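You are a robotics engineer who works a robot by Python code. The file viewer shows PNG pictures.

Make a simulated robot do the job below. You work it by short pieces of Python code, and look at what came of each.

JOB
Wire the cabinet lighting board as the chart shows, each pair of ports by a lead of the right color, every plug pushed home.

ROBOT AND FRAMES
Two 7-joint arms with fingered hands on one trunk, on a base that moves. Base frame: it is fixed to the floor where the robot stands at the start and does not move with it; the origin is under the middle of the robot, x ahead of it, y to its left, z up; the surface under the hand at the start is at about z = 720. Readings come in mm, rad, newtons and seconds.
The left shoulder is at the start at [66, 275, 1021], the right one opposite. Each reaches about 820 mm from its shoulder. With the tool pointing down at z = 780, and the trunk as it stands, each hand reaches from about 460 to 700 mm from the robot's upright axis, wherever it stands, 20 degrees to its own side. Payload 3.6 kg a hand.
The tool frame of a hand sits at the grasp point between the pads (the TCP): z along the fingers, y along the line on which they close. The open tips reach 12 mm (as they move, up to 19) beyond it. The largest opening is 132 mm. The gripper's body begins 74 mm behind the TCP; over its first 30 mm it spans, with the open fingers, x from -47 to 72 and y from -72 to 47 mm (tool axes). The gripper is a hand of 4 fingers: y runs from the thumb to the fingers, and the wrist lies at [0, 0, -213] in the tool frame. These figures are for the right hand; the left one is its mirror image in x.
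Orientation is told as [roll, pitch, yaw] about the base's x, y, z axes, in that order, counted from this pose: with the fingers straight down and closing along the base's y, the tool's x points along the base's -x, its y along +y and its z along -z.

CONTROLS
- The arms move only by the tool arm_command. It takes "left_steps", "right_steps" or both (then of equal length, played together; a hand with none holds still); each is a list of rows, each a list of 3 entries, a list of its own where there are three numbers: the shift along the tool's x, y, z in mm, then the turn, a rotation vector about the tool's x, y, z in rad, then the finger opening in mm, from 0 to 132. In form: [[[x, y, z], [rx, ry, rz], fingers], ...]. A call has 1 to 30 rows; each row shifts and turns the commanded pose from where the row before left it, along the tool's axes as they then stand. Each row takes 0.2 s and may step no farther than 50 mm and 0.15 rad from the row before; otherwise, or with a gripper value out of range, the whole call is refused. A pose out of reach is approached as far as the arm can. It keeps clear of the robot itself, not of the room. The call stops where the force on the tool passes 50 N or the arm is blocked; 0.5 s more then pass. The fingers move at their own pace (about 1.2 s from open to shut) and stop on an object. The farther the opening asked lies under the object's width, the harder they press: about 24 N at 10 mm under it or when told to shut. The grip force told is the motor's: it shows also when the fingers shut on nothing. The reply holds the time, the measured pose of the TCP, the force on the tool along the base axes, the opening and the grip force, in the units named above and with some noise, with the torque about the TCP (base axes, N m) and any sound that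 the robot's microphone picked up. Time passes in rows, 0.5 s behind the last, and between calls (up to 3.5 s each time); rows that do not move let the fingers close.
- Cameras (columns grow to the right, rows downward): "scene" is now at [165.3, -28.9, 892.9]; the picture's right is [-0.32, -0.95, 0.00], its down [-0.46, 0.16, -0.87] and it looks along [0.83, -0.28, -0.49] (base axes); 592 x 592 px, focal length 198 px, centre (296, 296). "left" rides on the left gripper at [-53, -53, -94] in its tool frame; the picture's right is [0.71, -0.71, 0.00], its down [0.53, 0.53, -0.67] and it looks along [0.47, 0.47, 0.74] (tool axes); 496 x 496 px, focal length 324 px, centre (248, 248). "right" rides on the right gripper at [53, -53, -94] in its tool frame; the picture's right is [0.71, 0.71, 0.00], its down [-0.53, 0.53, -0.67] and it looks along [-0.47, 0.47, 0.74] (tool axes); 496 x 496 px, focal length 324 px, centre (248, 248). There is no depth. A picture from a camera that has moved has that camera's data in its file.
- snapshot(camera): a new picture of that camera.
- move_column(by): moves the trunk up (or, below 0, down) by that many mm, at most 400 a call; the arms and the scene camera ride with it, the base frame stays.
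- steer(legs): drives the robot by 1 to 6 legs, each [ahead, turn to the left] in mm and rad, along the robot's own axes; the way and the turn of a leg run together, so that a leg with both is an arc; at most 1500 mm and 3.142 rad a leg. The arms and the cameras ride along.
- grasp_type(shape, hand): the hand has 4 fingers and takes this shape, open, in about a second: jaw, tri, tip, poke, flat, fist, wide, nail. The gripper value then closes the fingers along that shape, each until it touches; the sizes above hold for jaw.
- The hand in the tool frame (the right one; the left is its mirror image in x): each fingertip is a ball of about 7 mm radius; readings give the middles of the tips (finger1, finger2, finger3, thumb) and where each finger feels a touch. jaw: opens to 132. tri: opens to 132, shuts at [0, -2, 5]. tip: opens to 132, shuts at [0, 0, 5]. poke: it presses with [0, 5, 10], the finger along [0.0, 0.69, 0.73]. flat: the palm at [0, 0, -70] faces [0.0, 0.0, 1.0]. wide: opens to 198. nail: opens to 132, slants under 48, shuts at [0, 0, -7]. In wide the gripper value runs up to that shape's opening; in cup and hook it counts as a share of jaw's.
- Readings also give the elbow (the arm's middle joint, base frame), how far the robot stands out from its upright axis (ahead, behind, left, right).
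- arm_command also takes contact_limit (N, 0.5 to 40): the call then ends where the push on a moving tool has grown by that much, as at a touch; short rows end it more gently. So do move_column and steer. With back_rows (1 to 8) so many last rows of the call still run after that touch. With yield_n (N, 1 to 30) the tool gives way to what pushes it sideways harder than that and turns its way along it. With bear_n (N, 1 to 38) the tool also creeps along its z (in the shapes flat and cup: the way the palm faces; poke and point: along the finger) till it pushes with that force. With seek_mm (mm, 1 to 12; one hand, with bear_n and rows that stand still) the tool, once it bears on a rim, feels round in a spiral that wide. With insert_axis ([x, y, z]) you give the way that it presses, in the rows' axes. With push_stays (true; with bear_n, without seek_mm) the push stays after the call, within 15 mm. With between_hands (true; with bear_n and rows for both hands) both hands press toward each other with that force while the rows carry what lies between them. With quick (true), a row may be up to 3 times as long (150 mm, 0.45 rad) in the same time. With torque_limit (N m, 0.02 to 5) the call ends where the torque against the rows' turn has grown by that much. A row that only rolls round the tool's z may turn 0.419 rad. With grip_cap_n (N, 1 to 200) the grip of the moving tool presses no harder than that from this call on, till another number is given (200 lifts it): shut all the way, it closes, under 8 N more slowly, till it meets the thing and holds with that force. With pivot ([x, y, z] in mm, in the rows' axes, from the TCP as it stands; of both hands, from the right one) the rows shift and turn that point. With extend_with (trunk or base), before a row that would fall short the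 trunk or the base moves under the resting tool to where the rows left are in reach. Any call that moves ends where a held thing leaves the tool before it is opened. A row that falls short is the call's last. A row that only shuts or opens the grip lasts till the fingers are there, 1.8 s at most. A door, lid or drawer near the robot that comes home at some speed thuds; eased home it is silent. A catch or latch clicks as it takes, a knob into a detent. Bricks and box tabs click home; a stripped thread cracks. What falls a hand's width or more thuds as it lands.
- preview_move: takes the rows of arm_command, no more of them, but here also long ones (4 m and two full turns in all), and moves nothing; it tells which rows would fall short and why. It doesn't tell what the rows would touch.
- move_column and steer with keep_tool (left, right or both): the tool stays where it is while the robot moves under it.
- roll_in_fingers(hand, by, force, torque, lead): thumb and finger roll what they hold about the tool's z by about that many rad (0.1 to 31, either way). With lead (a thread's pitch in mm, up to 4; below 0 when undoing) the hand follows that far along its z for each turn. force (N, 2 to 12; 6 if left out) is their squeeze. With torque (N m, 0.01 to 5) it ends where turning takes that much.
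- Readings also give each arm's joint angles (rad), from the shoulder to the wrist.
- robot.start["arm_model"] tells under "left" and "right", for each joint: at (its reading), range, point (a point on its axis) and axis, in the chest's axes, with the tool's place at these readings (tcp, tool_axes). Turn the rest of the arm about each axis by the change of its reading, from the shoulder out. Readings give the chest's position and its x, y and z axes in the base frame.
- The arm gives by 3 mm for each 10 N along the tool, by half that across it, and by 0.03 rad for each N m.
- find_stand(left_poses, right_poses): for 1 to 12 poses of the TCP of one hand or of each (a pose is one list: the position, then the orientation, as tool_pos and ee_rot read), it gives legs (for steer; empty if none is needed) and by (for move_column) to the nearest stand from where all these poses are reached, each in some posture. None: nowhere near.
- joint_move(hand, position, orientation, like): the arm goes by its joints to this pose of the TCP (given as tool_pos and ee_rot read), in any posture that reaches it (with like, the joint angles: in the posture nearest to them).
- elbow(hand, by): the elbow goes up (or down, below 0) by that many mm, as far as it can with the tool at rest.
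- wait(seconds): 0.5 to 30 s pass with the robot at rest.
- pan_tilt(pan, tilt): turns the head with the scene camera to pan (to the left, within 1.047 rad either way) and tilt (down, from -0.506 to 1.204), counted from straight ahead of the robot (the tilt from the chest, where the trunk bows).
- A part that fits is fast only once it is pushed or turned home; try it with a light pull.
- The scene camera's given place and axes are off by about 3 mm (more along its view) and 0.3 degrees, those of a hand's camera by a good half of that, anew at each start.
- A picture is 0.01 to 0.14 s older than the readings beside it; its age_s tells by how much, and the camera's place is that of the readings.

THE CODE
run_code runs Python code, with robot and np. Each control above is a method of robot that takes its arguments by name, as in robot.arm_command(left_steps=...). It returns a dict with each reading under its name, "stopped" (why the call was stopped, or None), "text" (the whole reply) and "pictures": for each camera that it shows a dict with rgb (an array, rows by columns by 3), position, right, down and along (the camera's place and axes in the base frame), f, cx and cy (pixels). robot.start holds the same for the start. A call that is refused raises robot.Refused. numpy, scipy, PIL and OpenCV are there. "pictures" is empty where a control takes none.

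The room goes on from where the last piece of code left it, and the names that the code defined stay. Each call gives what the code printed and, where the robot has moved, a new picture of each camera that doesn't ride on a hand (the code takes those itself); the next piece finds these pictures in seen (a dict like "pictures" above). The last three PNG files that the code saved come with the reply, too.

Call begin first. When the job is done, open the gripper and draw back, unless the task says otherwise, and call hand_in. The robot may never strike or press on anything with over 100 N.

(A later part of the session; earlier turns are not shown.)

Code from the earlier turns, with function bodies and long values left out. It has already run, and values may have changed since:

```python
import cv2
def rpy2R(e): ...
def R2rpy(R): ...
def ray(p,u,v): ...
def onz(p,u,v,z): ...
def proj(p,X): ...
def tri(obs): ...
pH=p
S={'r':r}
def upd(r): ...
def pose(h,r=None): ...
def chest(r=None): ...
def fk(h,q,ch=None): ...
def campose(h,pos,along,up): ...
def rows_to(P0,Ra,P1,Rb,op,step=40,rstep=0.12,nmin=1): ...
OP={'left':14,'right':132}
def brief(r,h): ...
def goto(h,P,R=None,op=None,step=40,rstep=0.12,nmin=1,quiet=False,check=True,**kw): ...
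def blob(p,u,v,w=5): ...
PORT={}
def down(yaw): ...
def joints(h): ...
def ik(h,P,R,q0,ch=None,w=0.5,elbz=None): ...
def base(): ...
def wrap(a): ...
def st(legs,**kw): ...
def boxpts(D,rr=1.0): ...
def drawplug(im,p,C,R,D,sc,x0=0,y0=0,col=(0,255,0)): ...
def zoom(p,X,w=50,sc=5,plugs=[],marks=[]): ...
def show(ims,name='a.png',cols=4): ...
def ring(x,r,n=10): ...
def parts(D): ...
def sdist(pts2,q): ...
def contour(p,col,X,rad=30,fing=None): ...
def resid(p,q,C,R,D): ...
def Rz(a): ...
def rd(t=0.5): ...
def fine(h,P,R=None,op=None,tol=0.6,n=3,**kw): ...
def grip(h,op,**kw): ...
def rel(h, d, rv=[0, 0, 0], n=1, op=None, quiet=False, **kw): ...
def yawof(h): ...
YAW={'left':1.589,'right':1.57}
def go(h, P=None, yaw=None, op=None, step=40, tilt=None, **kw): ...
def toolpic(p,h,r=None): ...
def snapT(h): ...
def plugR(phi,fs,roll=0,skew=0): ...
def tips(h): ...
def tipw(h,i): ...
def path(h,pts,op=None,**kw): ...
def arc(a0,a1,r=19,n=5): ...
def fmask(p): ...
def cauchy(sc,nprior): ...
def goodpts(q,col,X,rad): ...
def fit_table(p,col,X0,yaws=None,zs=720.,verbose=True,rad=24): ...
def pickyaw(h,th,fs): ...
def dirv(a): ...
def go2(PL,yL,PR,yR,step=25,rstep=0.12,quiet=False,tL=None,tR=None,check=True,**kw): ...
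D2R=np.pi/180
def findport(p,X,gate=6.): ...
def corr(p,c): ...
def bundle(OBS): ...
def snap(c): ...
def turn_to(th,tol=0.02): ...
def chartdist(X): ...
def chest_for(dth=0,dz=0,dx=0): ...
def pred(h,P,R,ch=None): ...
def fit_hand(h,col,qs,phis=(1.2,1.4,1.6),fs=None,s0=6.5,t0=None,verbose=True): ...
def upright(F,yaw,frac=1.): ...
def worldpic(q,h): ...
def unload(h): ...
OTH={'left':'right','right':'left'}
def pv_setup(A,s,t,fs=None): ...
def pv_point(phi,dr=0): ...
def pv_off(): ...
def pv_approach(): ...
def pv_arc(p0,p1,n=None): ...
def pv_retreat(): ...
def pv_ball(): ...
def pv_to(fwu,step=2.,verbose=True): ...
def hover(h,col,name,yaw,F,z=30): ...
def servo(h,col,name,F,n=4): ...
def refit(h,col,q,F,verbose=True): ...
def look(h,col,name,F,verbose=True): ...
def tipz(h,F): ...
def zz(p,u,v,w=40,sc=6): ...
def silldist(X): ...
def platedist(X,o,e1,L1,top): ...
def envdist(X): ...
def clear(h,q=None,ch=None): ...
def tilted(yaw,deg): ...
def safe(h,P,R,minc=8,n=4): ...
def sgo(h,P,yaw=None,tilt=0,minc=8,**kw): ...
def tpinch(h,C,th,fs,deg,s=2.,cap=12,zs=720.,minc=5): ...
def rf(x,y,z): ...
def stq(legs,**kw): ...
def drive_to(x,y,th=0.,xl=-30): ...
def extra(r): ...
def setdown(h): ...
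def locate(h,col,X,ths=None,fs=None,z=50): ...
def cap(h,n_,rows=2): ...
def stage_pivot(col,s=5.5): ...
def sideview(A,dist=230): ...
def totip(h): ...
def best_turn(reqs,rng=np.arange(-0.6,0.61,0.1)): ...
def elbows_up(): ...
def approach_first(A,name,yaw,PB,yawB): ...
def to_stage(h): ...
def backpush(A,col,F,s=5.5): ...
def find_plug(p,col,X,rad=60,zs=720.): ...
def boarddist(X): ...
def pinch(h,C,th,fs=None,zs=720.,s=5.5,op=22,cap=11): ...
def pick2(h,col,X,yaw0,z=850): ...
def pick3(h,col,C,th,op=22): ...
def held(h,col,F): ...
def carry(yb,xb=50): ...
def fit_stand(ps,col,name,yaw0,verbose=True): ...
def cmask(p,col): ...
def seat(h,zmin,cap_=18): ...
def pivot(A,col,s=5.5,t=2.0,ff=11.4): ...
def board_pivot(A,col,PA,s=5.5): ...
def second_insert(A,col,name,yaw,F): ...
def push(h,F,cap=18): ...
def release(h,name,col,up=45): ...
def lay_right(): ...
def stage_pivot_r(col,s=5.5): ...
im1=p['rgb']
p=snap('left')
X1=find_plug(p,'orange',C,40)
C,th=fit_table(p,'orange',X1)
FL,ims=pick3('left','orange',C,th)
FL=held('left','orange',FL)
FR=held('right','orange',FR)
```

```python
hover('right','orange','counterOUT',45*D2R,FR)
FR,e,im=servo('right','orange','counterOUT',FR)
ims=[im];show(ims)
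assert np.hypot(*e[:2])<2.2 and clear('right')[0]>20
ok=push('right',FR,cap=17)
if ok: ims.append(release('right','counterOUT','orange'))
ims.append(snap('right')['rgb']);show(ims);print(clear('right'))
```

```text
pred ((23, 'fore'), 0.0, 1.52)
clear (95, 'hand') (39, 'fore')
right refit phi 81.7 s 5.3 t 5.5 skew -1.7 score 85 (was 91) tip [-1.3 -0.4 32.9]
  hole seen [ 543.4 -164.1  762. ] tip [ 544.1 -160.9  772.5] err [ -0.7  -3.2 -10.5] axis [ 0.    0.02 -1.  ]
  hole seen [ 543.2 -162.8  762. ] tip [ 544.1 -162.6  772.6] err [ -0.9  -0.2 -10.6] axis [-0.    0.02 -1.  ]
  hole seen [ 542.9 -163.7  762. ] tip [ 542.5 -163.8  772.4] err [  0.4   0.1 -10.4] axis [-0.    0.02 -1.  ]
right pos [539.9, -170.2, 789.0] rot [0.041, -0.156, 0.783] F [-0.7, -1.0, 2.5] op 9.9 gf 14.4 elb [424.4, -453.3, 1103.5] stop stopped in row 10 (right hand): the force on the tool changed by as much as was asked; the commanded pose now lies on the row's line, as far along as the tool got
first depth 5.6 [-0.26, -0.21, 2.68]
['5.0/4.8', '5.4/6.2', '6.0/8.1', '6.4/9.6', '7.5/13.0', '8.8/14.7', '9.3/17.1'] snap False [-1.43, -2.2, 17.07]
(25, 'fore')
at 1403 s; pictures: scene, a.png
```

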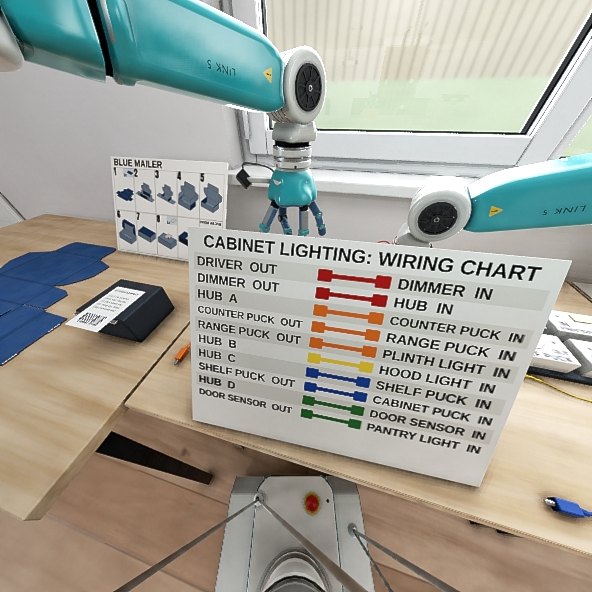

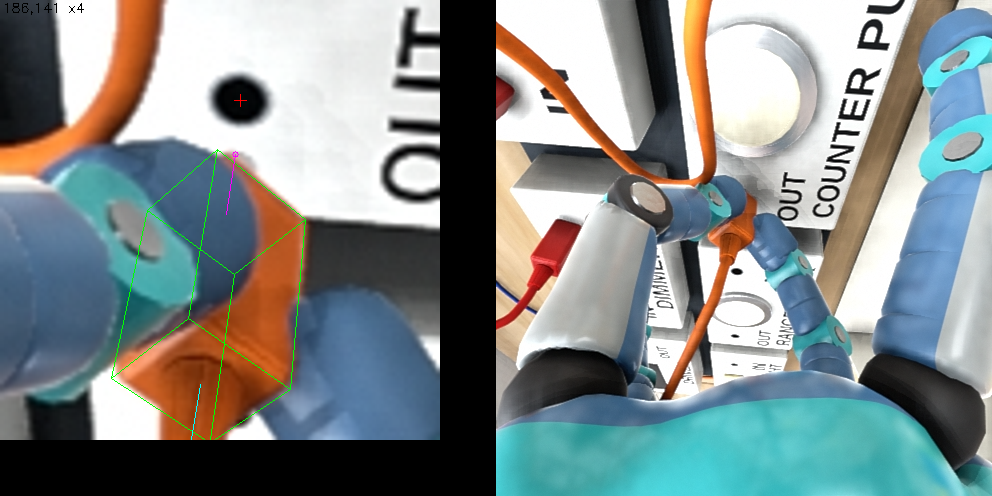

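```python
r=rd();print(r['right_torque'],r.get('right_touch'),r['right_opening'],r['right_tool_pos'])
rel('right',[-0.7,-0.7,4],n=2,quiet=True);r=rd();print(r['right_mean force'],r['right_torque'],r['right_tool_pos'])
p,q=snapT('right');F=fit_hand('right','orange',q,phis=(1.0,1.2,1.4),s0=4,t0=-6)
P,R=pose('right');print('tip',P+R@F['tip'],'axis',R@F['R'][:,0],'pinch',P+R@F['mid'])
H=PORT['counterOUT'];pl=snap('left')
show([zoom(q,[0,0,10],55,5,[(F['C'],F['R'])]),zoom(pl,H+[0,0,15],45,6,[(P+R@F['C'],R@F['R'])],[H])])
```

```text
[0.01, -0.03, -0.01] [None, [0.5, 5.8, 3.5], None, [-0.7, -6.9, 3.7]] 11.0 [538.6, -168.6, 785.3]
[0.29, 1.41, 8.32] [0.01, -0.04, 0.0] [539.3, -169.4, 785.3]
right phi 84.2 s 5.4 w 0.2 t 7.0 roll -2.7 skew -0.2 score 77/342 mid [0.2 0.3 3.2] axis [ 0.101 -0.003  0.995] tip [-3.9  0.8 32.2]
tip [ 544.018 -161.576  754.181] axis [ 0.011  0.068 -0.998] pinch [ 539.208 -168.801  782.084]
at 1405 s; pictures: scene, a.png
```

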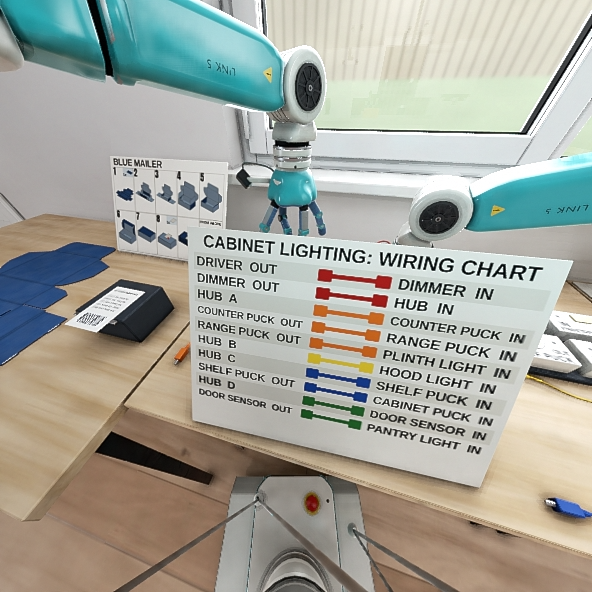

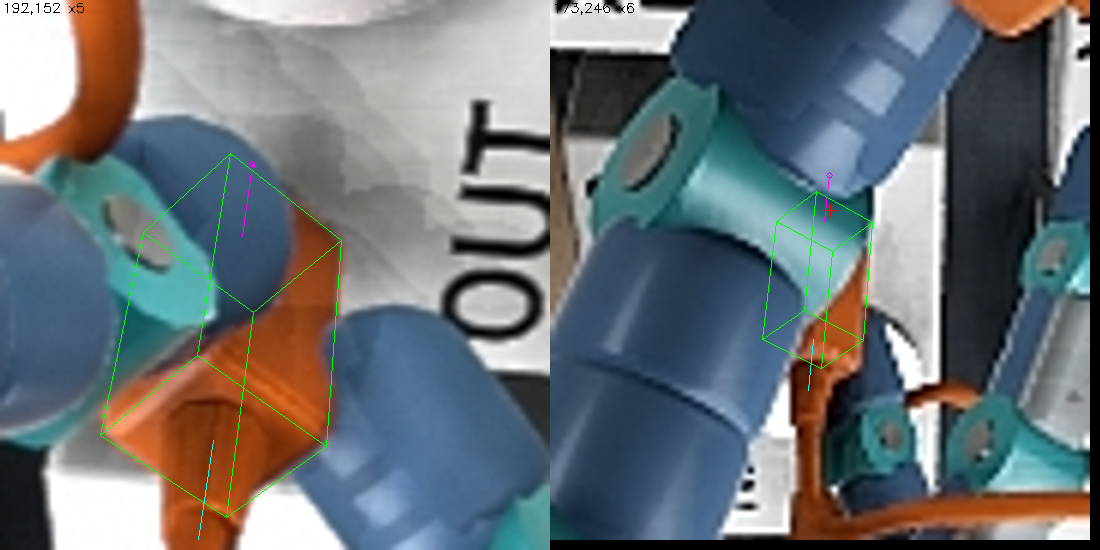

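```python
def drive(h,F,name,fmax=16.5,nmax=14):
    snapd=False;log=[];r=rd()
    for i in range(nmax):
        Fm=np.array(r[h+'_mean force']);P,R=pose(h)
        d=R@(F['mid']-(F['tip']-F['R'][:,0]*4));want=d[:2]/d[2]*(Fm[2]+2)
        lat=np.clip((Fm[:2]-want)*0.2,-0.8,0.8)*(np.abs(Fm[:2]-want)>0.6)
        r=rel(h,[lat[0],lat[1],-1.8],quiet=True);hd=r.get('heard');r=rd();hd=hd or r.get('heard')
        Fm=r[h+'_mean force'];Fz=Fm[2];dep=762-tipz(h,F);log.append(f'{dep:.1f}/{Fm[0]:.1f},{Fm[1]:.1f},{Fz:.1f}'+(f' {hd}' if hd else ''))
        if hd and 'snap' in str(hd): snapd=True
        if (snapd and Fz>11.5) or Fz>fmax or dep>14: break
        if not snapd and Fz>7 and dep<2: print('ON RIM?');break
    print(log,'snap',snapd)
    return snapd
def push(h,F,name,cap=18):
    z=tipz(h,F);r=rel(h,[0,0,757.5-z],n=int((z-757.5)/1.5)+1,contact_limit=4,quiet=True);r=rd()
    dep=762-tipz(h,F);print('first depth %.1f'%dep,r[h+'_mean force'])
    if dep<1.0 and r[h+'_mean force'][2]>2: print('ON RIM?');return False
    upd(robot.arm_command(**{h+'_steps':[[[0,0,0],[0,0,0],0]]*2},grip_cap_n=cap))
    return drive(h,F,name)
FR=F
rel('right',[0.8,1.4,1],quiet=True)
ok=drive('right',FR,'counterOUT')
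ims=[]
if ok: ims.append(release('right','counterOUT','orange'))
ims.append(snap('right')['rgb']);show(ims);print(clear('right'))
```

```text
['7.0/-0.9,-2.4,12.0', '10.5/-0.4,-2.2,9.4 snap', '12.5/-1.2,-2.4,12.6'] snap True
unloaded [0.41 1.38 2.16] [540.5, -168.9, 782.8]
counterOUT tilt [-1.2  2.4] yaw 47 gap -1.9 off [-1.3  0.9] score 106
(48, 'hand')
at 1414 s; pictures: scene, a.png
```

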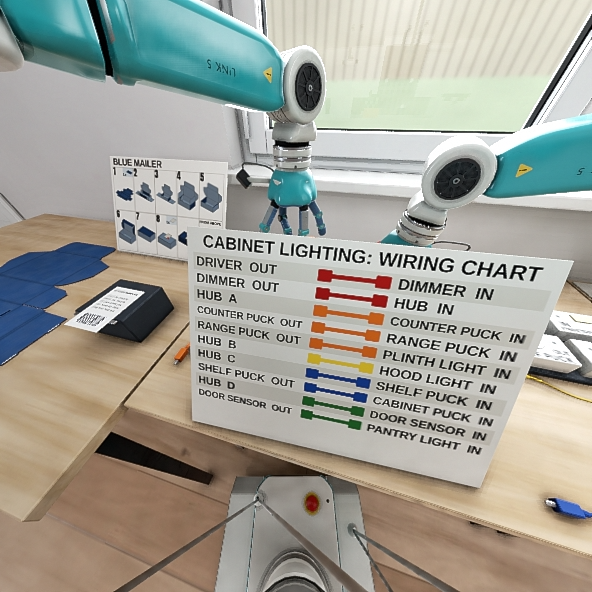

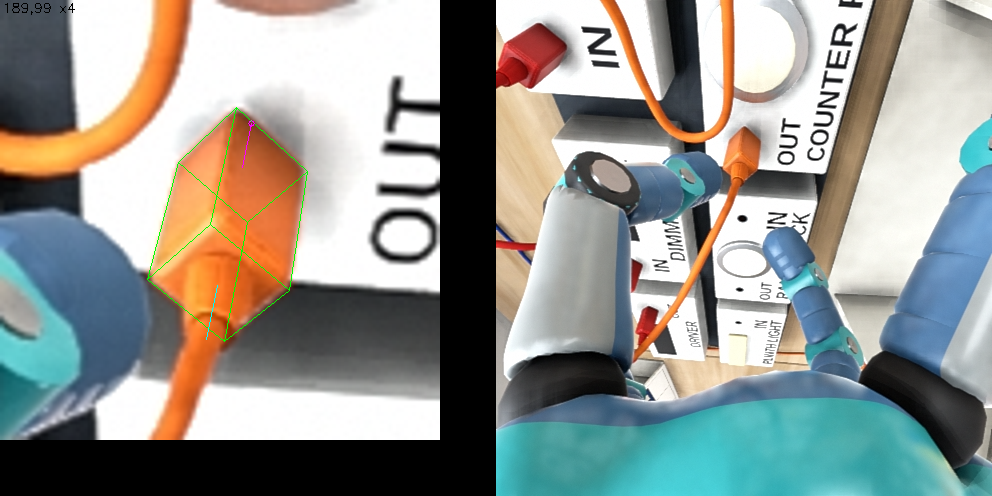

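```python
rel('right',[4,0,40],n=4,quiet=True,contact_limit=4)
FL,ims=board_pivot('left','orange',[622,-115,930],5.0)
show(ims)
```

```text
right [557.1, -184.7, 935.3] pred (56, 'fing') now (57, 'fing')
right [559.2, -251.0, 954.8] pred (58, 'fing') now (63, 'fing')
turn -0.5 [((111, 'cam'), 0.0, 1.07), ((59, 'hand'), 0.0, 1.0)]
base [ 53.8   -74.8    -0.289] (91, 'hand') (61, 'fing')
right [559.4, -278.9, 955.3] pred (66, 'fing') now (75, 'fing')
left [570.7, 7.2, 930.5] pred (88, 'fing') now (90, 'fing')
left [623.5, -115.2, 931.3] pred (93, 'fing') now (112, 'cam')
start ball [12.4  0.2 15.9] clear (111, 'cam') (37, 'fing')
end ball [ 11.6  -1.7 -13.1] op 6.7
left phi 86.1 s 5.4 w -0.1 t -3.3 roll 0.9 skew -8.1 score 60/361 mid [-0.1  1.1  3.5] axis [-0.067 -0.141  0.988] tip [ 1.3 -3.  31.7]
at 1448 s; pictures: scene, a.png
```

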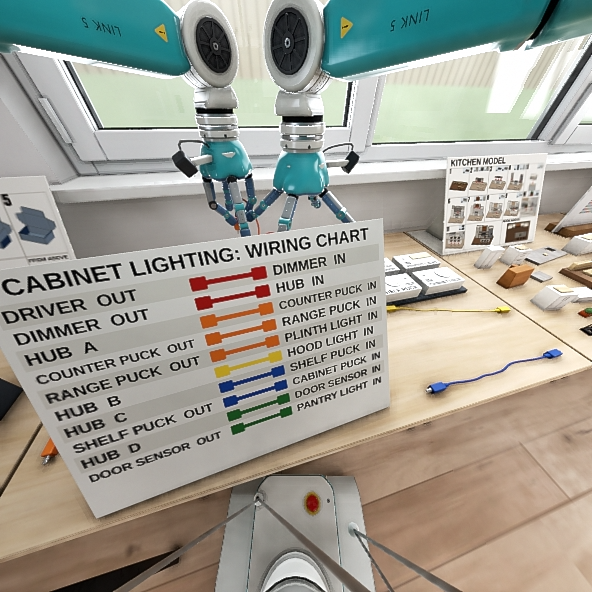

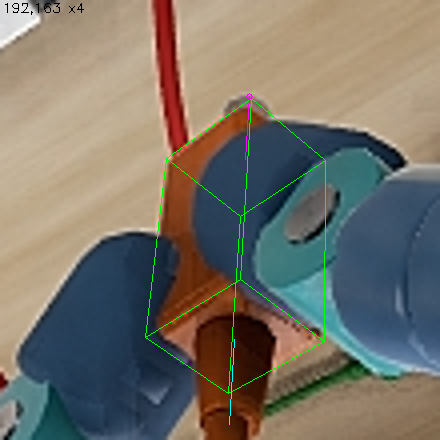

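```python
def finish(h,col,name,F,e,im):
    ims=[im];show(ims)
    assert np.hypot(*e[:2])<2.3 and clear(h)[0]>20
    ok=push(h,F,name,cap=17)
    if ok: ims.append(release(h,name,col));DONE.append(name)
    ims.append(snap(h)['rgb']);show(ims);print(clear(h),DONE)
    return ok
def second_insert(A,col,name,yaw,F):
    B=OTH[A];sg=1 if A=='right' else -1
    Pb=pose(B)[0];sgo(B,[max(Pb[0],565),Pb[1]+sg*50,Pb[2]+50],None,step=20)
    PB=[535,PORT[name][1]+sg*250,1090]
    sgo(B,PB,None,step=30)
    Ri=upright(F,yaw)
    best_turn([(A,PORT[name]-Ri@F['tip']-[0,0,16],Ri),(B,[500,PB[1],1090],down(YAW[B]))])
    F=held(A,col,F)
    hover(A,col,name,yaw,F)
    return servo(A,col,name,F)
DONE=['driverOUT','dimIN','dimOUT','hubIN','counterIN','hubA','counterOUT']
FL,e,im=second_insert('left','orange','rangeIN',135*D2R,FL)
ok=finish('left','orange','rangeIN',FL,e,im)
```

```text
right [563.4, -273.1, 974.9] pred (27, 'fing') now (38, 'fing')
right [537.8, -353.6, 1086.1] pred (44, 'fing') now (109, 'fing')
turn -0.1 [((60, 'fore'), 0.0, 1.43), ((109, 'fing'), 0.0, 1.3)]
base [ 54.1   -68.3    -0.389] (111, 'cam') (110, 'fing')
left refit phi 84.9 s 5.1 t -3.2 skew -8.5 score 70 (was 60) tip [ 0.7 -3.1 31.5]
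pred ((58, 'fore'), 0.0, 1.44)
clear (71, 'fore') (109, 'fing')
left refit phi 84.9 s 6.3 t -4.2 skew -5.8 score 62 (was 70) tip [ 1.5 -2.  32.9]
  hole seen [ 546.1 -106.5  762. ] tip [ 547.  -106.   772.8] err [ -0.9  -0.6 -10.8] axis [-0.04 -0.03 -1.  ]
  hole seen [ 546.2 -108.3  762. ] tip [ 546.2 -108.   772.5] err [ -0.1  -0.4 -10.5] axis [-0.05 -0.04 -1.  ]
first depth 2.6 [-0.15, -0.5, 2.15]
['3.0/-0.3,-0.4,2.9', '5.8/-0.3,0.0,4.7', '5.5/-0.4,0.6,5.8', '7.9/-0.8,1.6,8.4', '9.9/-0.3,0.9,8.1', '10.8/-0.7,0.8,8.3 snap', '11.1/-0.9,1.3,11.4', '11.5/-0.2,1.2,13.2'] snap True
unloaded [ 1.93 -1.66  2.07] [544.5, -102.9, 783.2]
rangeIN tilt [ 0.2 -1.1] yaw 138 gap 2.9 off [-1.4 -1.4] score 96
(69, 'hand') ['driverOUT', 'dimIN', 'dimOUT', 'hubIN', 'counterIN', 'hubA', 'counterOUT', 'rangeIN']
at 1479 s; pictures: scene, a.png
```

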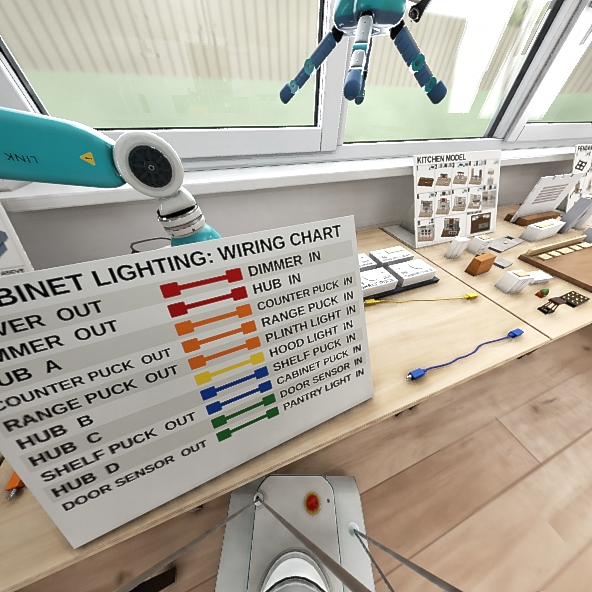

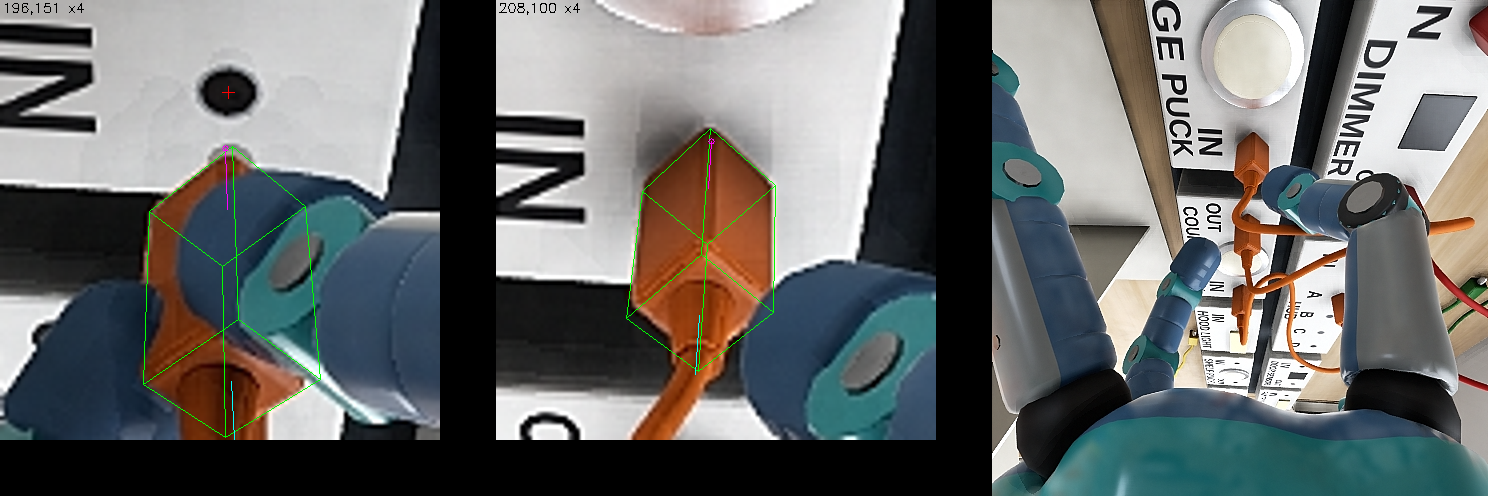

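```python
rel('left',[4,0,100],n=8,quiet=True,contact_limit=4)
sgo('left',[560,-60,1090],None)
totip('right');sgo('right',rf(450,-220,1110),None)
X=onz(pH,220,364,726);print(X)
sgo('left',[480,150,1100],170*D2R)
stq([[-40,0]]);stq([[0,-0.1-base()[2]]],keep_tool='left');print(base())
sgo('left',[380,225,1060],175*D2R,op=24)
sgo('left',[X[0],X[1]+15,830],175*D2R,step=20);rd()
p=snap('left');X1=find_plug(p,'orange',X,50);C,th=fit_table(p,'orange',X1)
show([zoom(p,C,36,5,[(C,Rz(th))]),p['rgb']])
```

```text
left [561.4, -58.2, 1095.6] pred (44, 'fing') now (123, 'fing')
right [384.4, -442.1, 1108.3] pred (116, 'fing') now (131, 'fing')
[369.449 205.474 726.   ]
left [475.8, 149.1, 1093.0] pred (107, 'fing') now (102, 'fing')
[ 17.5   -66.7    -0.096]
left [381.4, 221.8, 1060.5] pred (90, 'fing') now (113, 'fing')
left [367.4, 223.4, 828.9] pred (51, 'hand') now (54, 'hand')
orange at 371.5 203.6 dir -179.7 score 94/141
at 1501 s; pictures: scene, a.png
```

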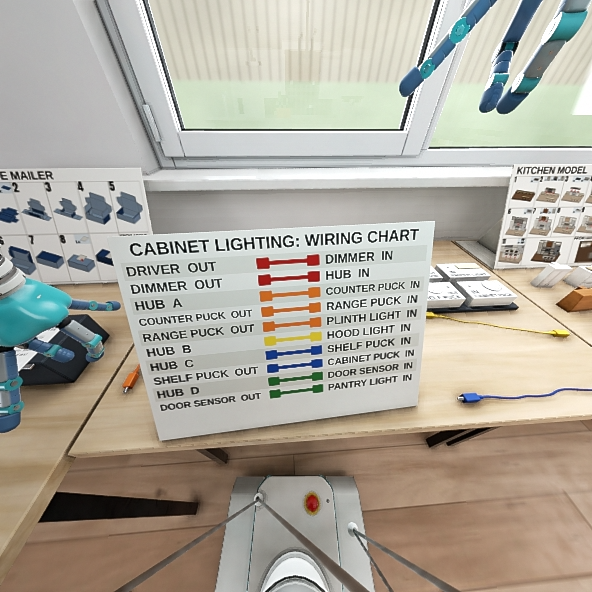

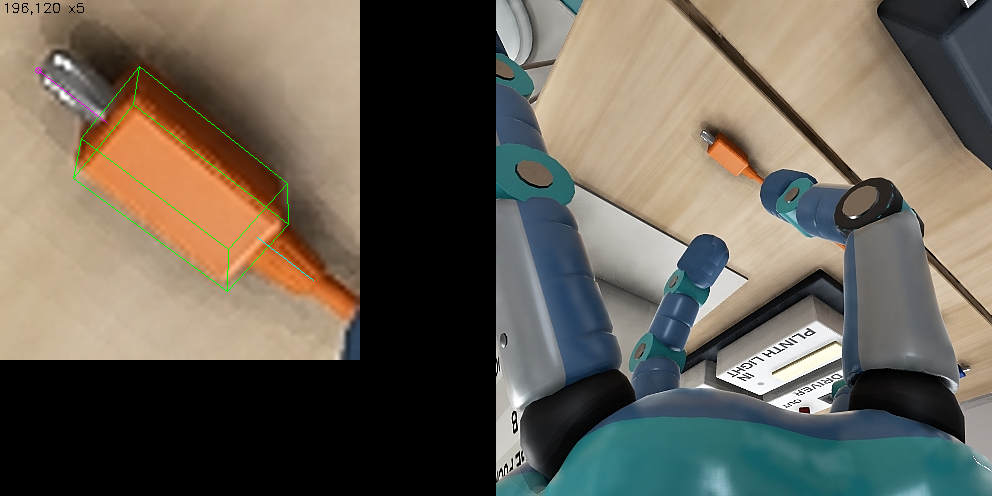

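```python
FL,ims=pick3('left','orange',C,th)
sgo('left',[440,212,840],None,step=12)
sgo('left',[540,212,940],None,step=12)
sgo('left',[570,210,1000],None,step=8);rd(1)
sgo('left',[570,210,1080],None,step=8)
r=upd(robot.move_column(by=175));brief(r,'left')
sgo('left',rf(450,150,1310),base()[2]+110*D2R,step=15)
upd(robot.pan_tilt(pan=0.3,tilt=0.55))
show(ims,'b.png')
```

```text
left [377.3, 203.7, 833.2] pred (34, 'hand') now (33, 'hand')
left [377.4, 202.9, 770.4] pred (34, 'hand') now (33, 'hand')
orange at 372.3 205.0 dir 178.2 score 97/142
left pos [377.3, 204.9, 733.7] rot [-0.001, 0.001, 3.103] F [-0.3, -0.1, 2.5] op 21.1 gf 0.1 elb [263.4, 429.7, 1088.3] stop stopped in row 8 (left hand): the force on the tool changed by as much as was asked; the commanded pose now lies on the row's line, as far along as the tool got
down [377.3, 204.9, 733.7] target [377.8 204.8 730. ] [None, [-1.4, 15.7, 13.2], None, [-1.2, -18.9, 13.3]]
left pos [378.0, 203.3, 732.2] rot [-0.001, 0.0, 3.103] F [-0.5, 0.4, -0.9] op 10.2 gf 10.8 elb [263.4, 429.7, 1088.3] stop None
  tips [[-84.2, 0.1, 0.1], [0.3, 10.2, 4.8], [85.7, 0.0, -1.1], [-0.9, -9.3, 5.4]] [None, [0.0, 6.3, 5.6], None, [0.4, -6.2, 5.5]]
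left phi 4.4 s 5.4 w 0.2 t -0.5 roll 3.4 skew 1.7 score 121/284 mid [-0.3  0.4  5.1] axis [-0.997  0.03   0.077] tip [-28.5   1.5   7.7]
left [440.4, 213.4, 838.9] pred (36, 'hand') now (44, 'hand')
left [540.8, 210.5, 939.0] pred (50, 'hand') now (98, 'fing')
left [568.6, 210.1, 1001.0] pred (97, 'fing') now (104, 'fing')
left [574.1, 209.7, 1081.4] pred (106, 'fing') now (138, 'fing')
left pos [570.4, 210.0, 1254.5] rot [-0.001, -0.001, 3.104] F [0.2, -0.7, -0.1] op 10.4 gf 11.3 elb [345.3, 381.6, 1421.9] stop None
left [482.1, 38.5, 1312.7] pred (280, 'fing') now (314, 'fing')
at 1533 s; pictures: scene, b.png
```

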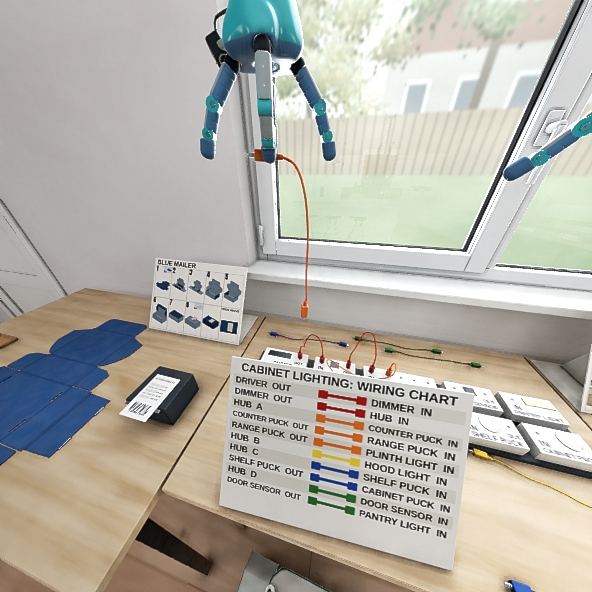

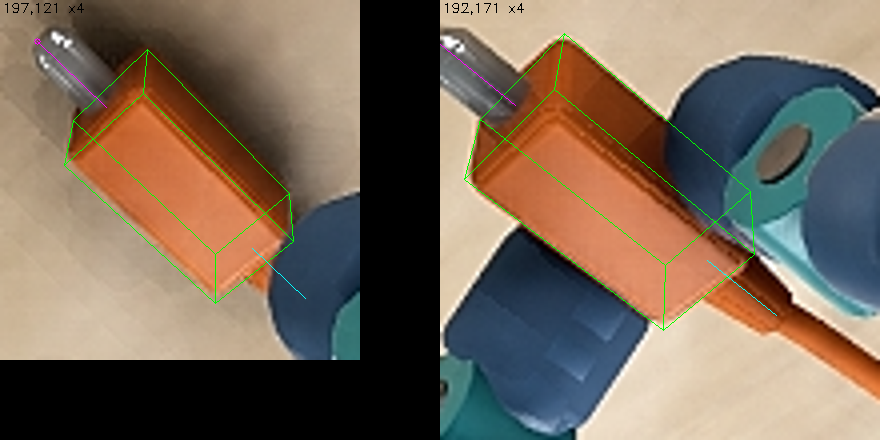

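```python
def lay_left():
    sgo('left',[340,-650,1020],90*D2R,step=8);rd(3)
    sgo('left',[340,-650,990],step=5);rd(1)
    sgo('left',[338,-615,950],step=8)
    sgo('left',[335,-535,880],step=10)
    sgo('left',[335,-470,820],step=10)
    sgo('left',[335,-437,800],step=8)
def stage_pivot_l(col,s=5.5):
    sgo('left',[350,-490,815],135*D2R,step=15);sgo('left',[365,-535,830],180*D2R,step=12)
    sgo('right',[270,-730,1080],45*D2R);sgo('right',[260,-700,910],45*D2R)
    if S['r']['right_shape']!='wide': upd(robot.grasp_type(shape='wide',hand='right'))
    OP['right']=198;rd()
    return pivot('left',col,s)
to_stage('left');lay_left()
FL=held('left','orange',FL)
FL,ims=stage_pivot_l('orange',5.4)
sgo('right',[270,-700,900],60*D2R)
sgo('left',[390,-505,785],135*D2R,step=10);rd(1)
ps=snap('scene');X2=find_plug(ps,'orange',[340,-680,726],70);print(X2)
show(ims)
```

```text
base [ -29.5   -561.5      0.004]
right [299.6, -873.9, 1279.6] pred (468, 'fing') now (541, 'fing')
left [345.4, -576.8, 1230.3] pred (298, 'fing') now (320, 'fing')
left [340.2, -648.8, 1020.7] pred (224, 'upper') now (225, 'upper')
left [340.6, -648.4, 987.3] pred (209, 'upper') now (209, 'upper')
left [336.5, -617.3, 949.0] pred (183, 'upper') now (185, 'upper')
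left [336.8, -535.3, 880.4] pred (140, 'fing') now (140, 'fing')
left [334.2, -469.0, 820.7] pred (73, 'fing') now (71, 'fing')
left [335.2, -435.6, 799.1] pred (41, 'fing') now (41, 'fing')
left refit phi 1.4 s 5.1 t -0.6 skew 2.1 score 91 (was 121) tip [-28.3   1.    6.4]
left [350.8, -490.8, 816.9] pred (45, 'cam') now (79, 'cam')
left [364.2, -536.5, 829.9] pred (94, 'fore') now (99, 'fore')
right [269.3, -729.7, 1080.5] pred (368, 'fing') now (369, 'fing')
right [261.1, -698.7, 909.0] pred (317, 'fing') now (316, 'fing')
start ball [12.7 -2.  18.3] clear (98, 'fore') (213, 'fing')
end ball [ 11.6  -0.8 -12.5] op 8.6
left phi 90.1 s 8.9 w -0.1 t -4.4 roll -1.1 skew -4.3 score 39/180 mid [0.4 0.6 3.6] axis [ 0.001 -0.075  0.997] tip [ 4.8 -1.9 35.5]
right [271.0, -699.8, 902.0] pred (250, 'fing') now (295, 'fing')
left [389.4, -505.5, 783.4] pred (74, 'fore') now (74, 'fore')
[ 352.914 -678.837  726.   ]
at 1616 s; pictures: scene, a.png
```

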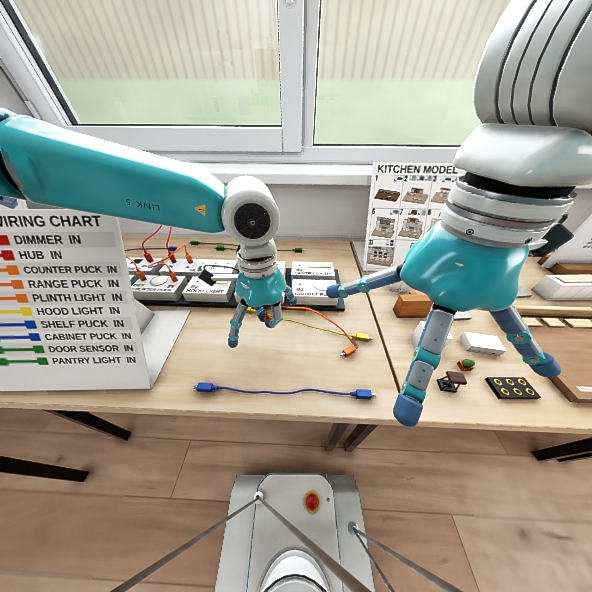

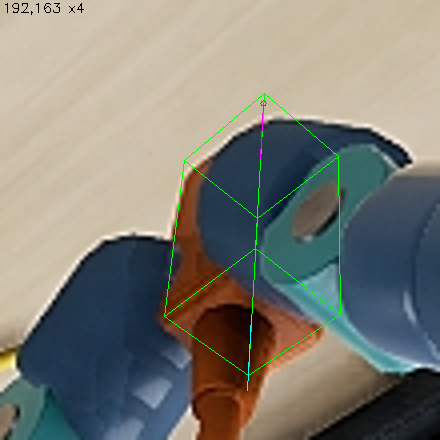

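```python
sgo('left',[385,-540,830],90*D2R,step=12)
sgo('right',[270,-700,880],45*D2R)
FL,ims=backpush('left','orange',FL)
cap('left',14)
sgo('right',[270,-710,920],60*D2R)
sgo('left',[340,-500,790],100*D2R,step=12)
sgo('left',[335,-437,785],100*D2R,step=8)
sgo('left',[375,-470,780],135*D2R,step=8);rd(1)
ps=snap('scene');X2=find_plug(ps,'orange',[345,-650,726],70);print(X2)
show(ims+[zoom(ps,[345,-600,730],73,3)])
```

```text
left [386.1, -537.9, 832.3] pred (82, 'fore') now (108, 'fore')
right [269.6, -699.6, 879.1] pred (297, 'fing') now (306, 'fing')
[ 20.8   0.5 -13.3] left phi 91.3 s 5.4 w -0.0 t -3.3 roll -5.4 skew -1.5 score 59/180 mid [ 0.  -0.4  4. ] axis [ 0.023 -0.026  0.999] tip [ 4.  -1.5 32.3]
[ 21.    0.1 -13.9] left phi 91.5 s 5.5 w -0.0 t -3.4 roll -5.0 skew -1.7 score 60/186 mid [ 0.  -0.4  4. ] axis [ 0.026 -0.03   0.999] tip [ 4.1 -1.6 32.4]
[ 16.9  -0.3 -13.3] left phi 90.3 s 5.8 w -0.1 t -4.3 roll -5.8 skew -2.5 score 59/184 mid [-0.4  0.8  4.3] axis [ 0.006 -0.043  0.999] tip [ 4.  -0.9 33. ]
[ 16.2   0.4 -13. ] left phi 86.3 s 6.3 w 0.2 t -4.5 roll -0.8 skew -2.0 score 62/188 mid [-0.4  0.8  4.3] axis [-0.065 -0.035  0.997] tip [ 2.2 -0.1 33.8]
left phi 86.6 s 4.8 w -0.2 t -3.4 roll -2.1 skew -3.5 score 76/193 mid [-0.2  0.2  4. ] axis [-0.059 -0.061  0.996] tip [ 1.5 -1.8 31.9]
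right [269.7, -710.1, 923.9] pred (276, 'fing') now (306, 'fing')
left [340.1, -497.9, 790.2] pred (89, 'fore') now (88, 'fore')
left [335.3, -437.4, 782.3] pred (35, 'cam') now (36, 'cam')
left [373.9, -469.2, 782.1] pred (37, 'cam') now (52, 'cam')
[ 335.331 -653.093  726.   ]
at 1640 s; pictures: scene, a.png
```

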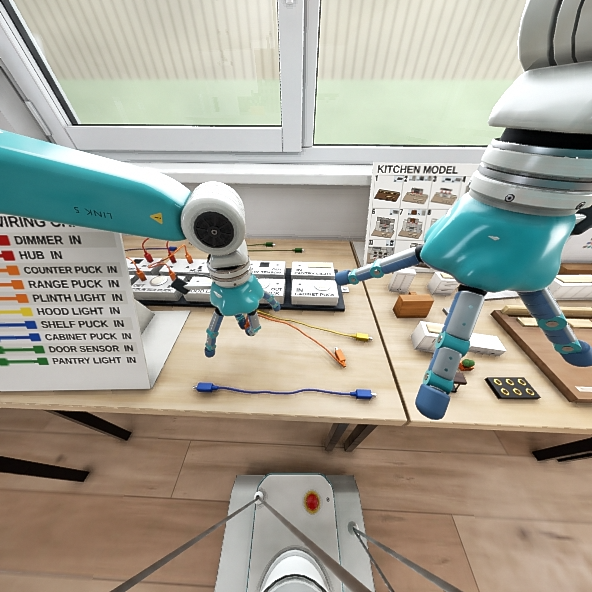

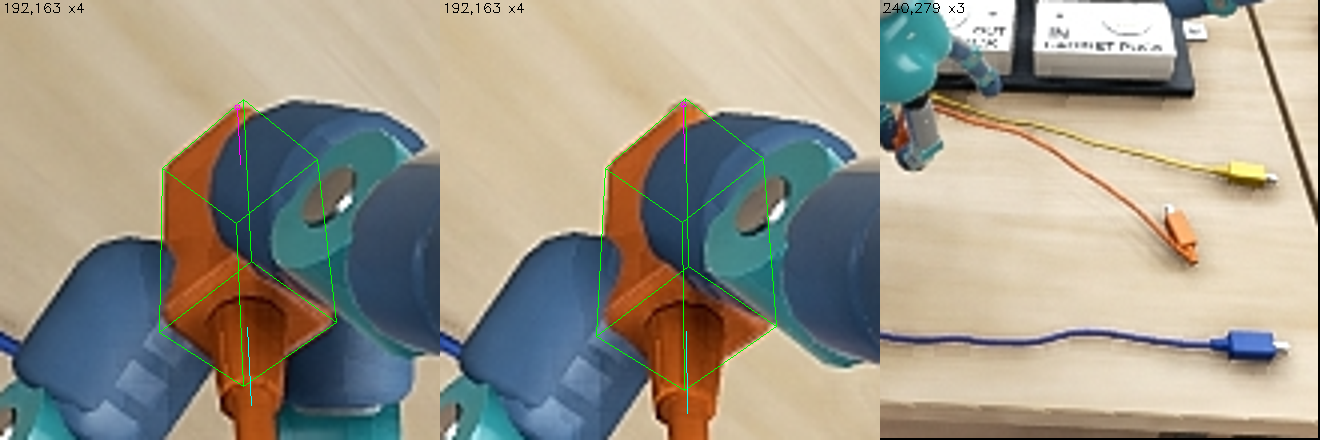

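```python
sgo('left',[325,-440,810],100*D2R,step=10)
sgo('left',[325,-440,858],100*D2R,step=5)
sgo('left',[385,-458,780],135*D2R,step=8);rd(1)
ps=snap('scene');X2=find_plug(ps,'orange',[335,-640,726],50);print(X2)
im0=zoom(ps,[345,-600,730],73,3)
C,th,im=pick2('right','orange',X2,100*D2R)
show([im0,im,snap('right')['rgb']])
```

```text
left [327.4, -440.0, 809.9] pred (38, 'cam') now (40, 'cam')
left [327.0, -439.4, 855.3] pred (39, 'cam') now (46, 'cam')
left [383.4, -459.9, 781.4] pred (35, 'cam') now (41, 'cam')
[ 323.105 -634.446  726.   ]
right [315.0, -632.1, 846.7] pred (220, 'fing') now (223, 'fing')
found [ 322.74  -637.949  726.   ]
orange at 327.7 -636.4 dir 27.3 score 98/227
at 1654 s; pictures: scene, a.png
```

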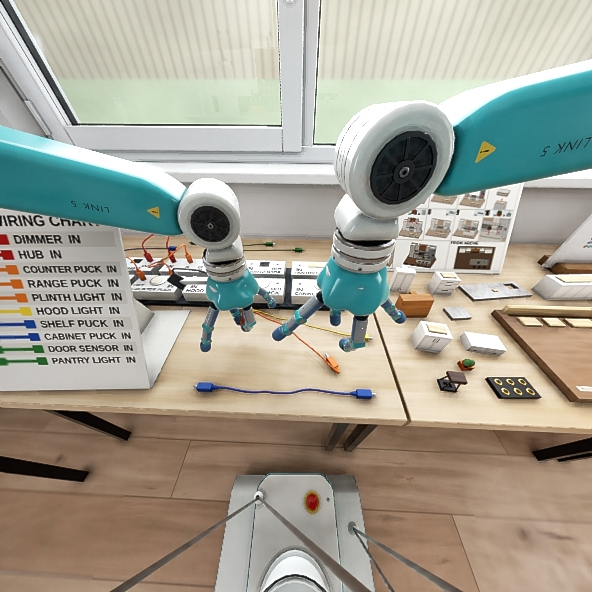

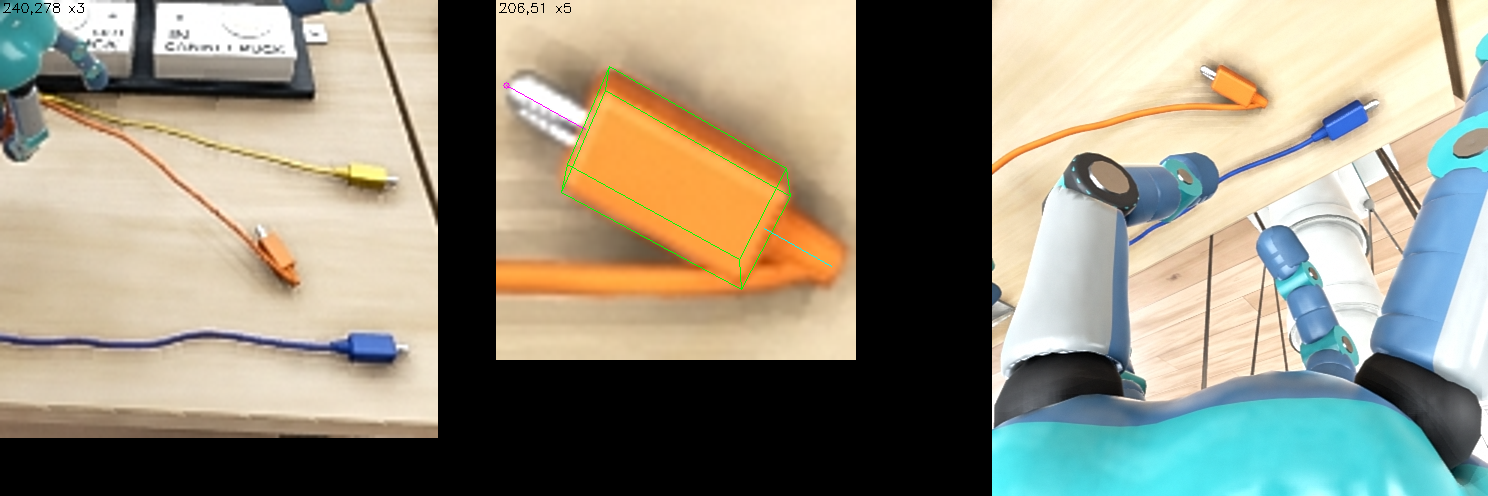

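```python
sgo('right',[330,-660,880],170*D2R)
sgo('left',[300,-450,785],135*D2R,step=10)
sgo('left',[245,-450,780],135*D2R,step=8)
sgo('left',[245,-462,778],135*D2R,step=8)
sgo('right',[322,-640,840],205*D2R);rd()
p=snap('right');X1=find_plug(p,'orange',C,50);C,th=fit_table(p,'orange',X1)
show([zoom(p,C,36,5,[(C,Rz(th))]),p['rgb']]);print(joints('right'))
```

```text
right [329.7, -656.7, 880.4] pred (244, 'fing') now (274, 'fing')
left [299.5, -448.2, 784.9] pred (40, 'cam') now (60, 'cam')
left [244.7, -450.9, 781.0] pred (68, 'cam') now (100, 'cam')
left [245.9, -462.9, 775.6] pred (99, 'cam') now (104, 'cam')
right [322.1, -641.0, 839.5] pred (231, 'cam') now (232, 'cam')
orange at 323.3 -651.3 dir -139.6 score 50/202
[ 1.344  0.543 -1.646  1.859 -1.852  1.215 -0.365]
at 1664 s; pictures: scene, a.png
```

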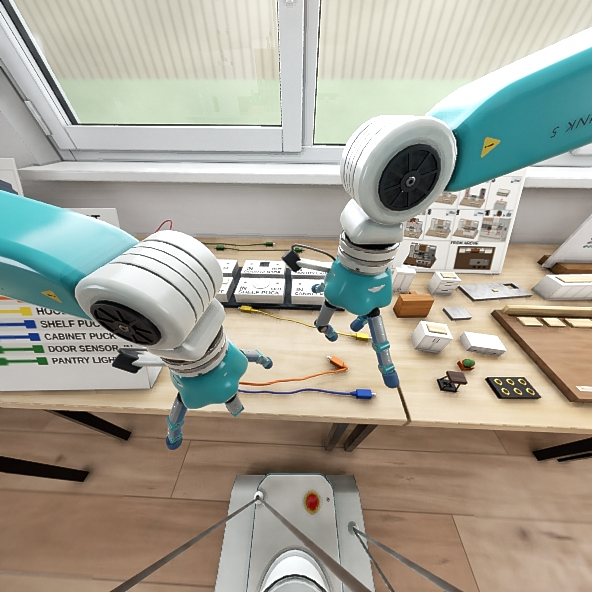

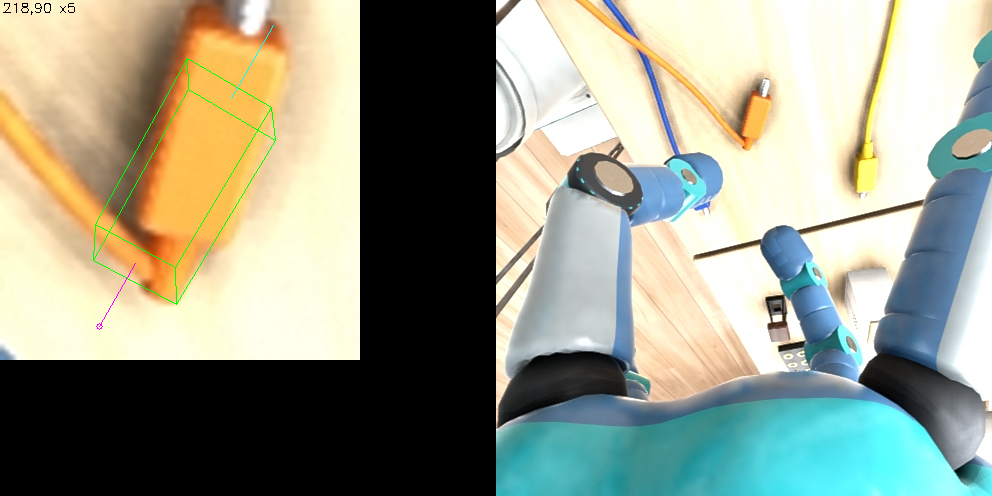

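```python
def cmask(p,col):
    hsv=cv2.cvtColor(p['rgb'],cv2.COLOR_RGB2HSV).astype(float);H=hsv[...,0]*2;Sx=hsv[...,1]/255;V=hsv[...,2]
    if col=='red': return ((H<12)|(H>340))&(((Sx>0.55)&(V>50))|((Sx>0.38)&(V>170)))
    if col=='orange': return (H>12)&(((H<36)&(Sx>0.62)&(V>80))|((H<32)&(Sx>0.42)&(V>205))|((H<46)&(Sx>0.48)&(V>235)))
    if col=='yellow': return (H>44)&(H<70)&(((Sx>0.5)&(V>90))|((H>50)&(Sx>0.36)&(V>205)))
    if col=='green': return (H>85)&(H<155)&(Sx>0.3)&(V>30)
    if col=='blue': return (H>212)&(H<245)&(Sx>0.68)&(V>40)
sgo('right',[310,-800,950],130*D2R);sgo('right',[300,-880,1000],90*D2R)
sgo('left',[310,-540,880],100*D2R,step=12)
sgo('left',[335,-630,950],100*D2R,step=10)
sgo('left',[340,-655,985],100*D2R,step=5);rd(4)
ims=[zoom(snap('scene'),[345,-640,820],110,2)]
def trail(h,pts):
    P0=pose(h)[0];W=[]
    for P in pts:
        P=np.array(P,float);n=int(np.linalg.norm(P-P0)/8)+1;W+=[P0+(P-P0)*(i+1)/n for i in range(n)];P0=P
    for i in range(0,len(W),30): r=path(h,W[i:i+30])
    brief(r,h)
sgo('left',[340,-655,957],None,step=4);rd(1.5);ims.append(zoom(snap('scene'),[345,-640,820],110,2))
trail('left',[[340,-595,948],[338,-535,920],[335,-480,865],[335,-442,795]])
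sgo('left',[390,-480,780],135*D2R,step=8);rd(1)
ps=snap('scene');X2=find_plug(ps,'orange',[340,-660,726],60);print(X2)
show(ims+[zoom(ps,[345,-600,730],73,3)])
```

```text
right [308.9, -799.0, 950.1] pred (276, 'fing') now (336, 'fing')
right [301.6, -881.3, 1001.3] pred (354, 'fing') now (398, 'fing')
left [311.2, -541.2, 882.3] pred (106, 'cam') now (139, 'upper')
left [334.3, -627.3, 948.2] pred (143, 'upper') now (170, 'upper')
left [339.5, -657.7, 984.7] pred (174, 'upper') now (195, 'upper')
left [341.1, -653.7, 958.3] pred (181, 'upper') now (182, 'upper')
left pos [337.3, -442.8, 793.0] rot [-0.001, 0.0, 1.741] F [-0.1, -0.7, -0.5] op 7.4 gf 14.3 elb [283.6, -177.6, 1113.1] stop None
left [388.4, -480.9, 780.0] pred (44, 'cam') now (63, 'fore')
[ 306.016 -650.9    726.   ]
at 1697 s; pictures: scene, a.png
```

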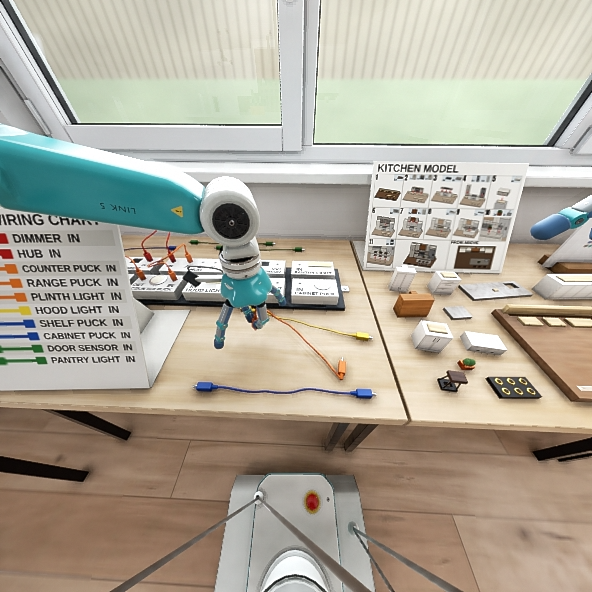

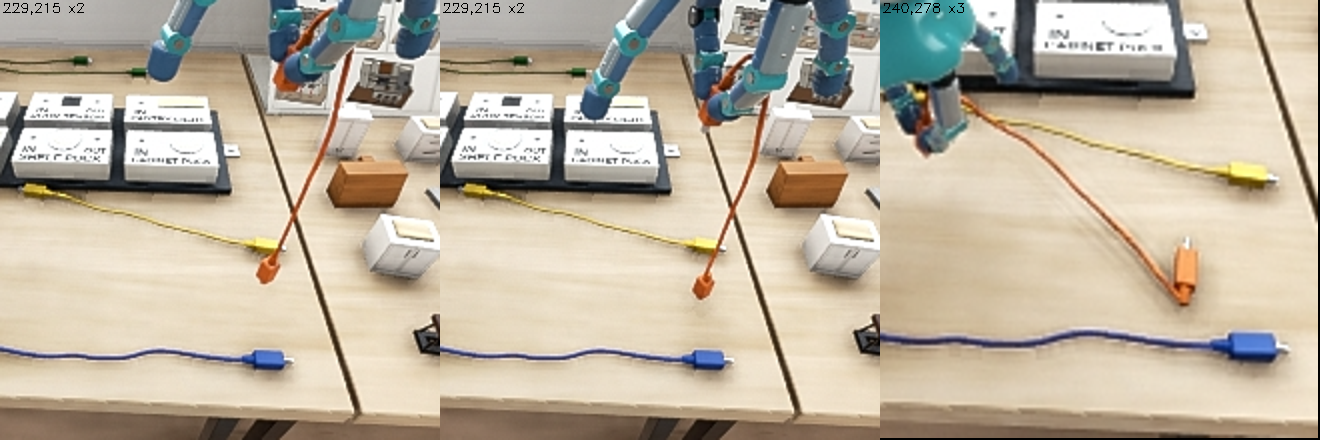

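```python
sgo('left',[330,-465,778],135*D2R,step=8)
sgo('left',[275,-455,776],135*D2R,step=8)
sgo('right',[310,-700,900],160*D2R)
sgo('right',[302,-655,830],165*D2R);rd()
p=snap('right');X1=find_plug(p,'orange',X2,50);C,th=fit_table(p,'orange',X1)
show([zoom(p,C,50,5,[(C,Rz(th))]),p['rgb']])
```

```text
left [330.0, -463.7, 778.3] pred (54, 'cam') now (54, 'cam')
left [272.9, -452.9, 777.8] pred (57, 'cam') now (80, 'cam')
right [309.5, -700.0, 899.9] pred (287, 'fing') now (289, 'fing')
right [303.8, -654.8, 832.6] pred (271, 'fing') now (272, 'fing')
orange at 314.4 -659.1 dir 4.7 score 122/215
at 1705 s; pictures: scene, a.png
```

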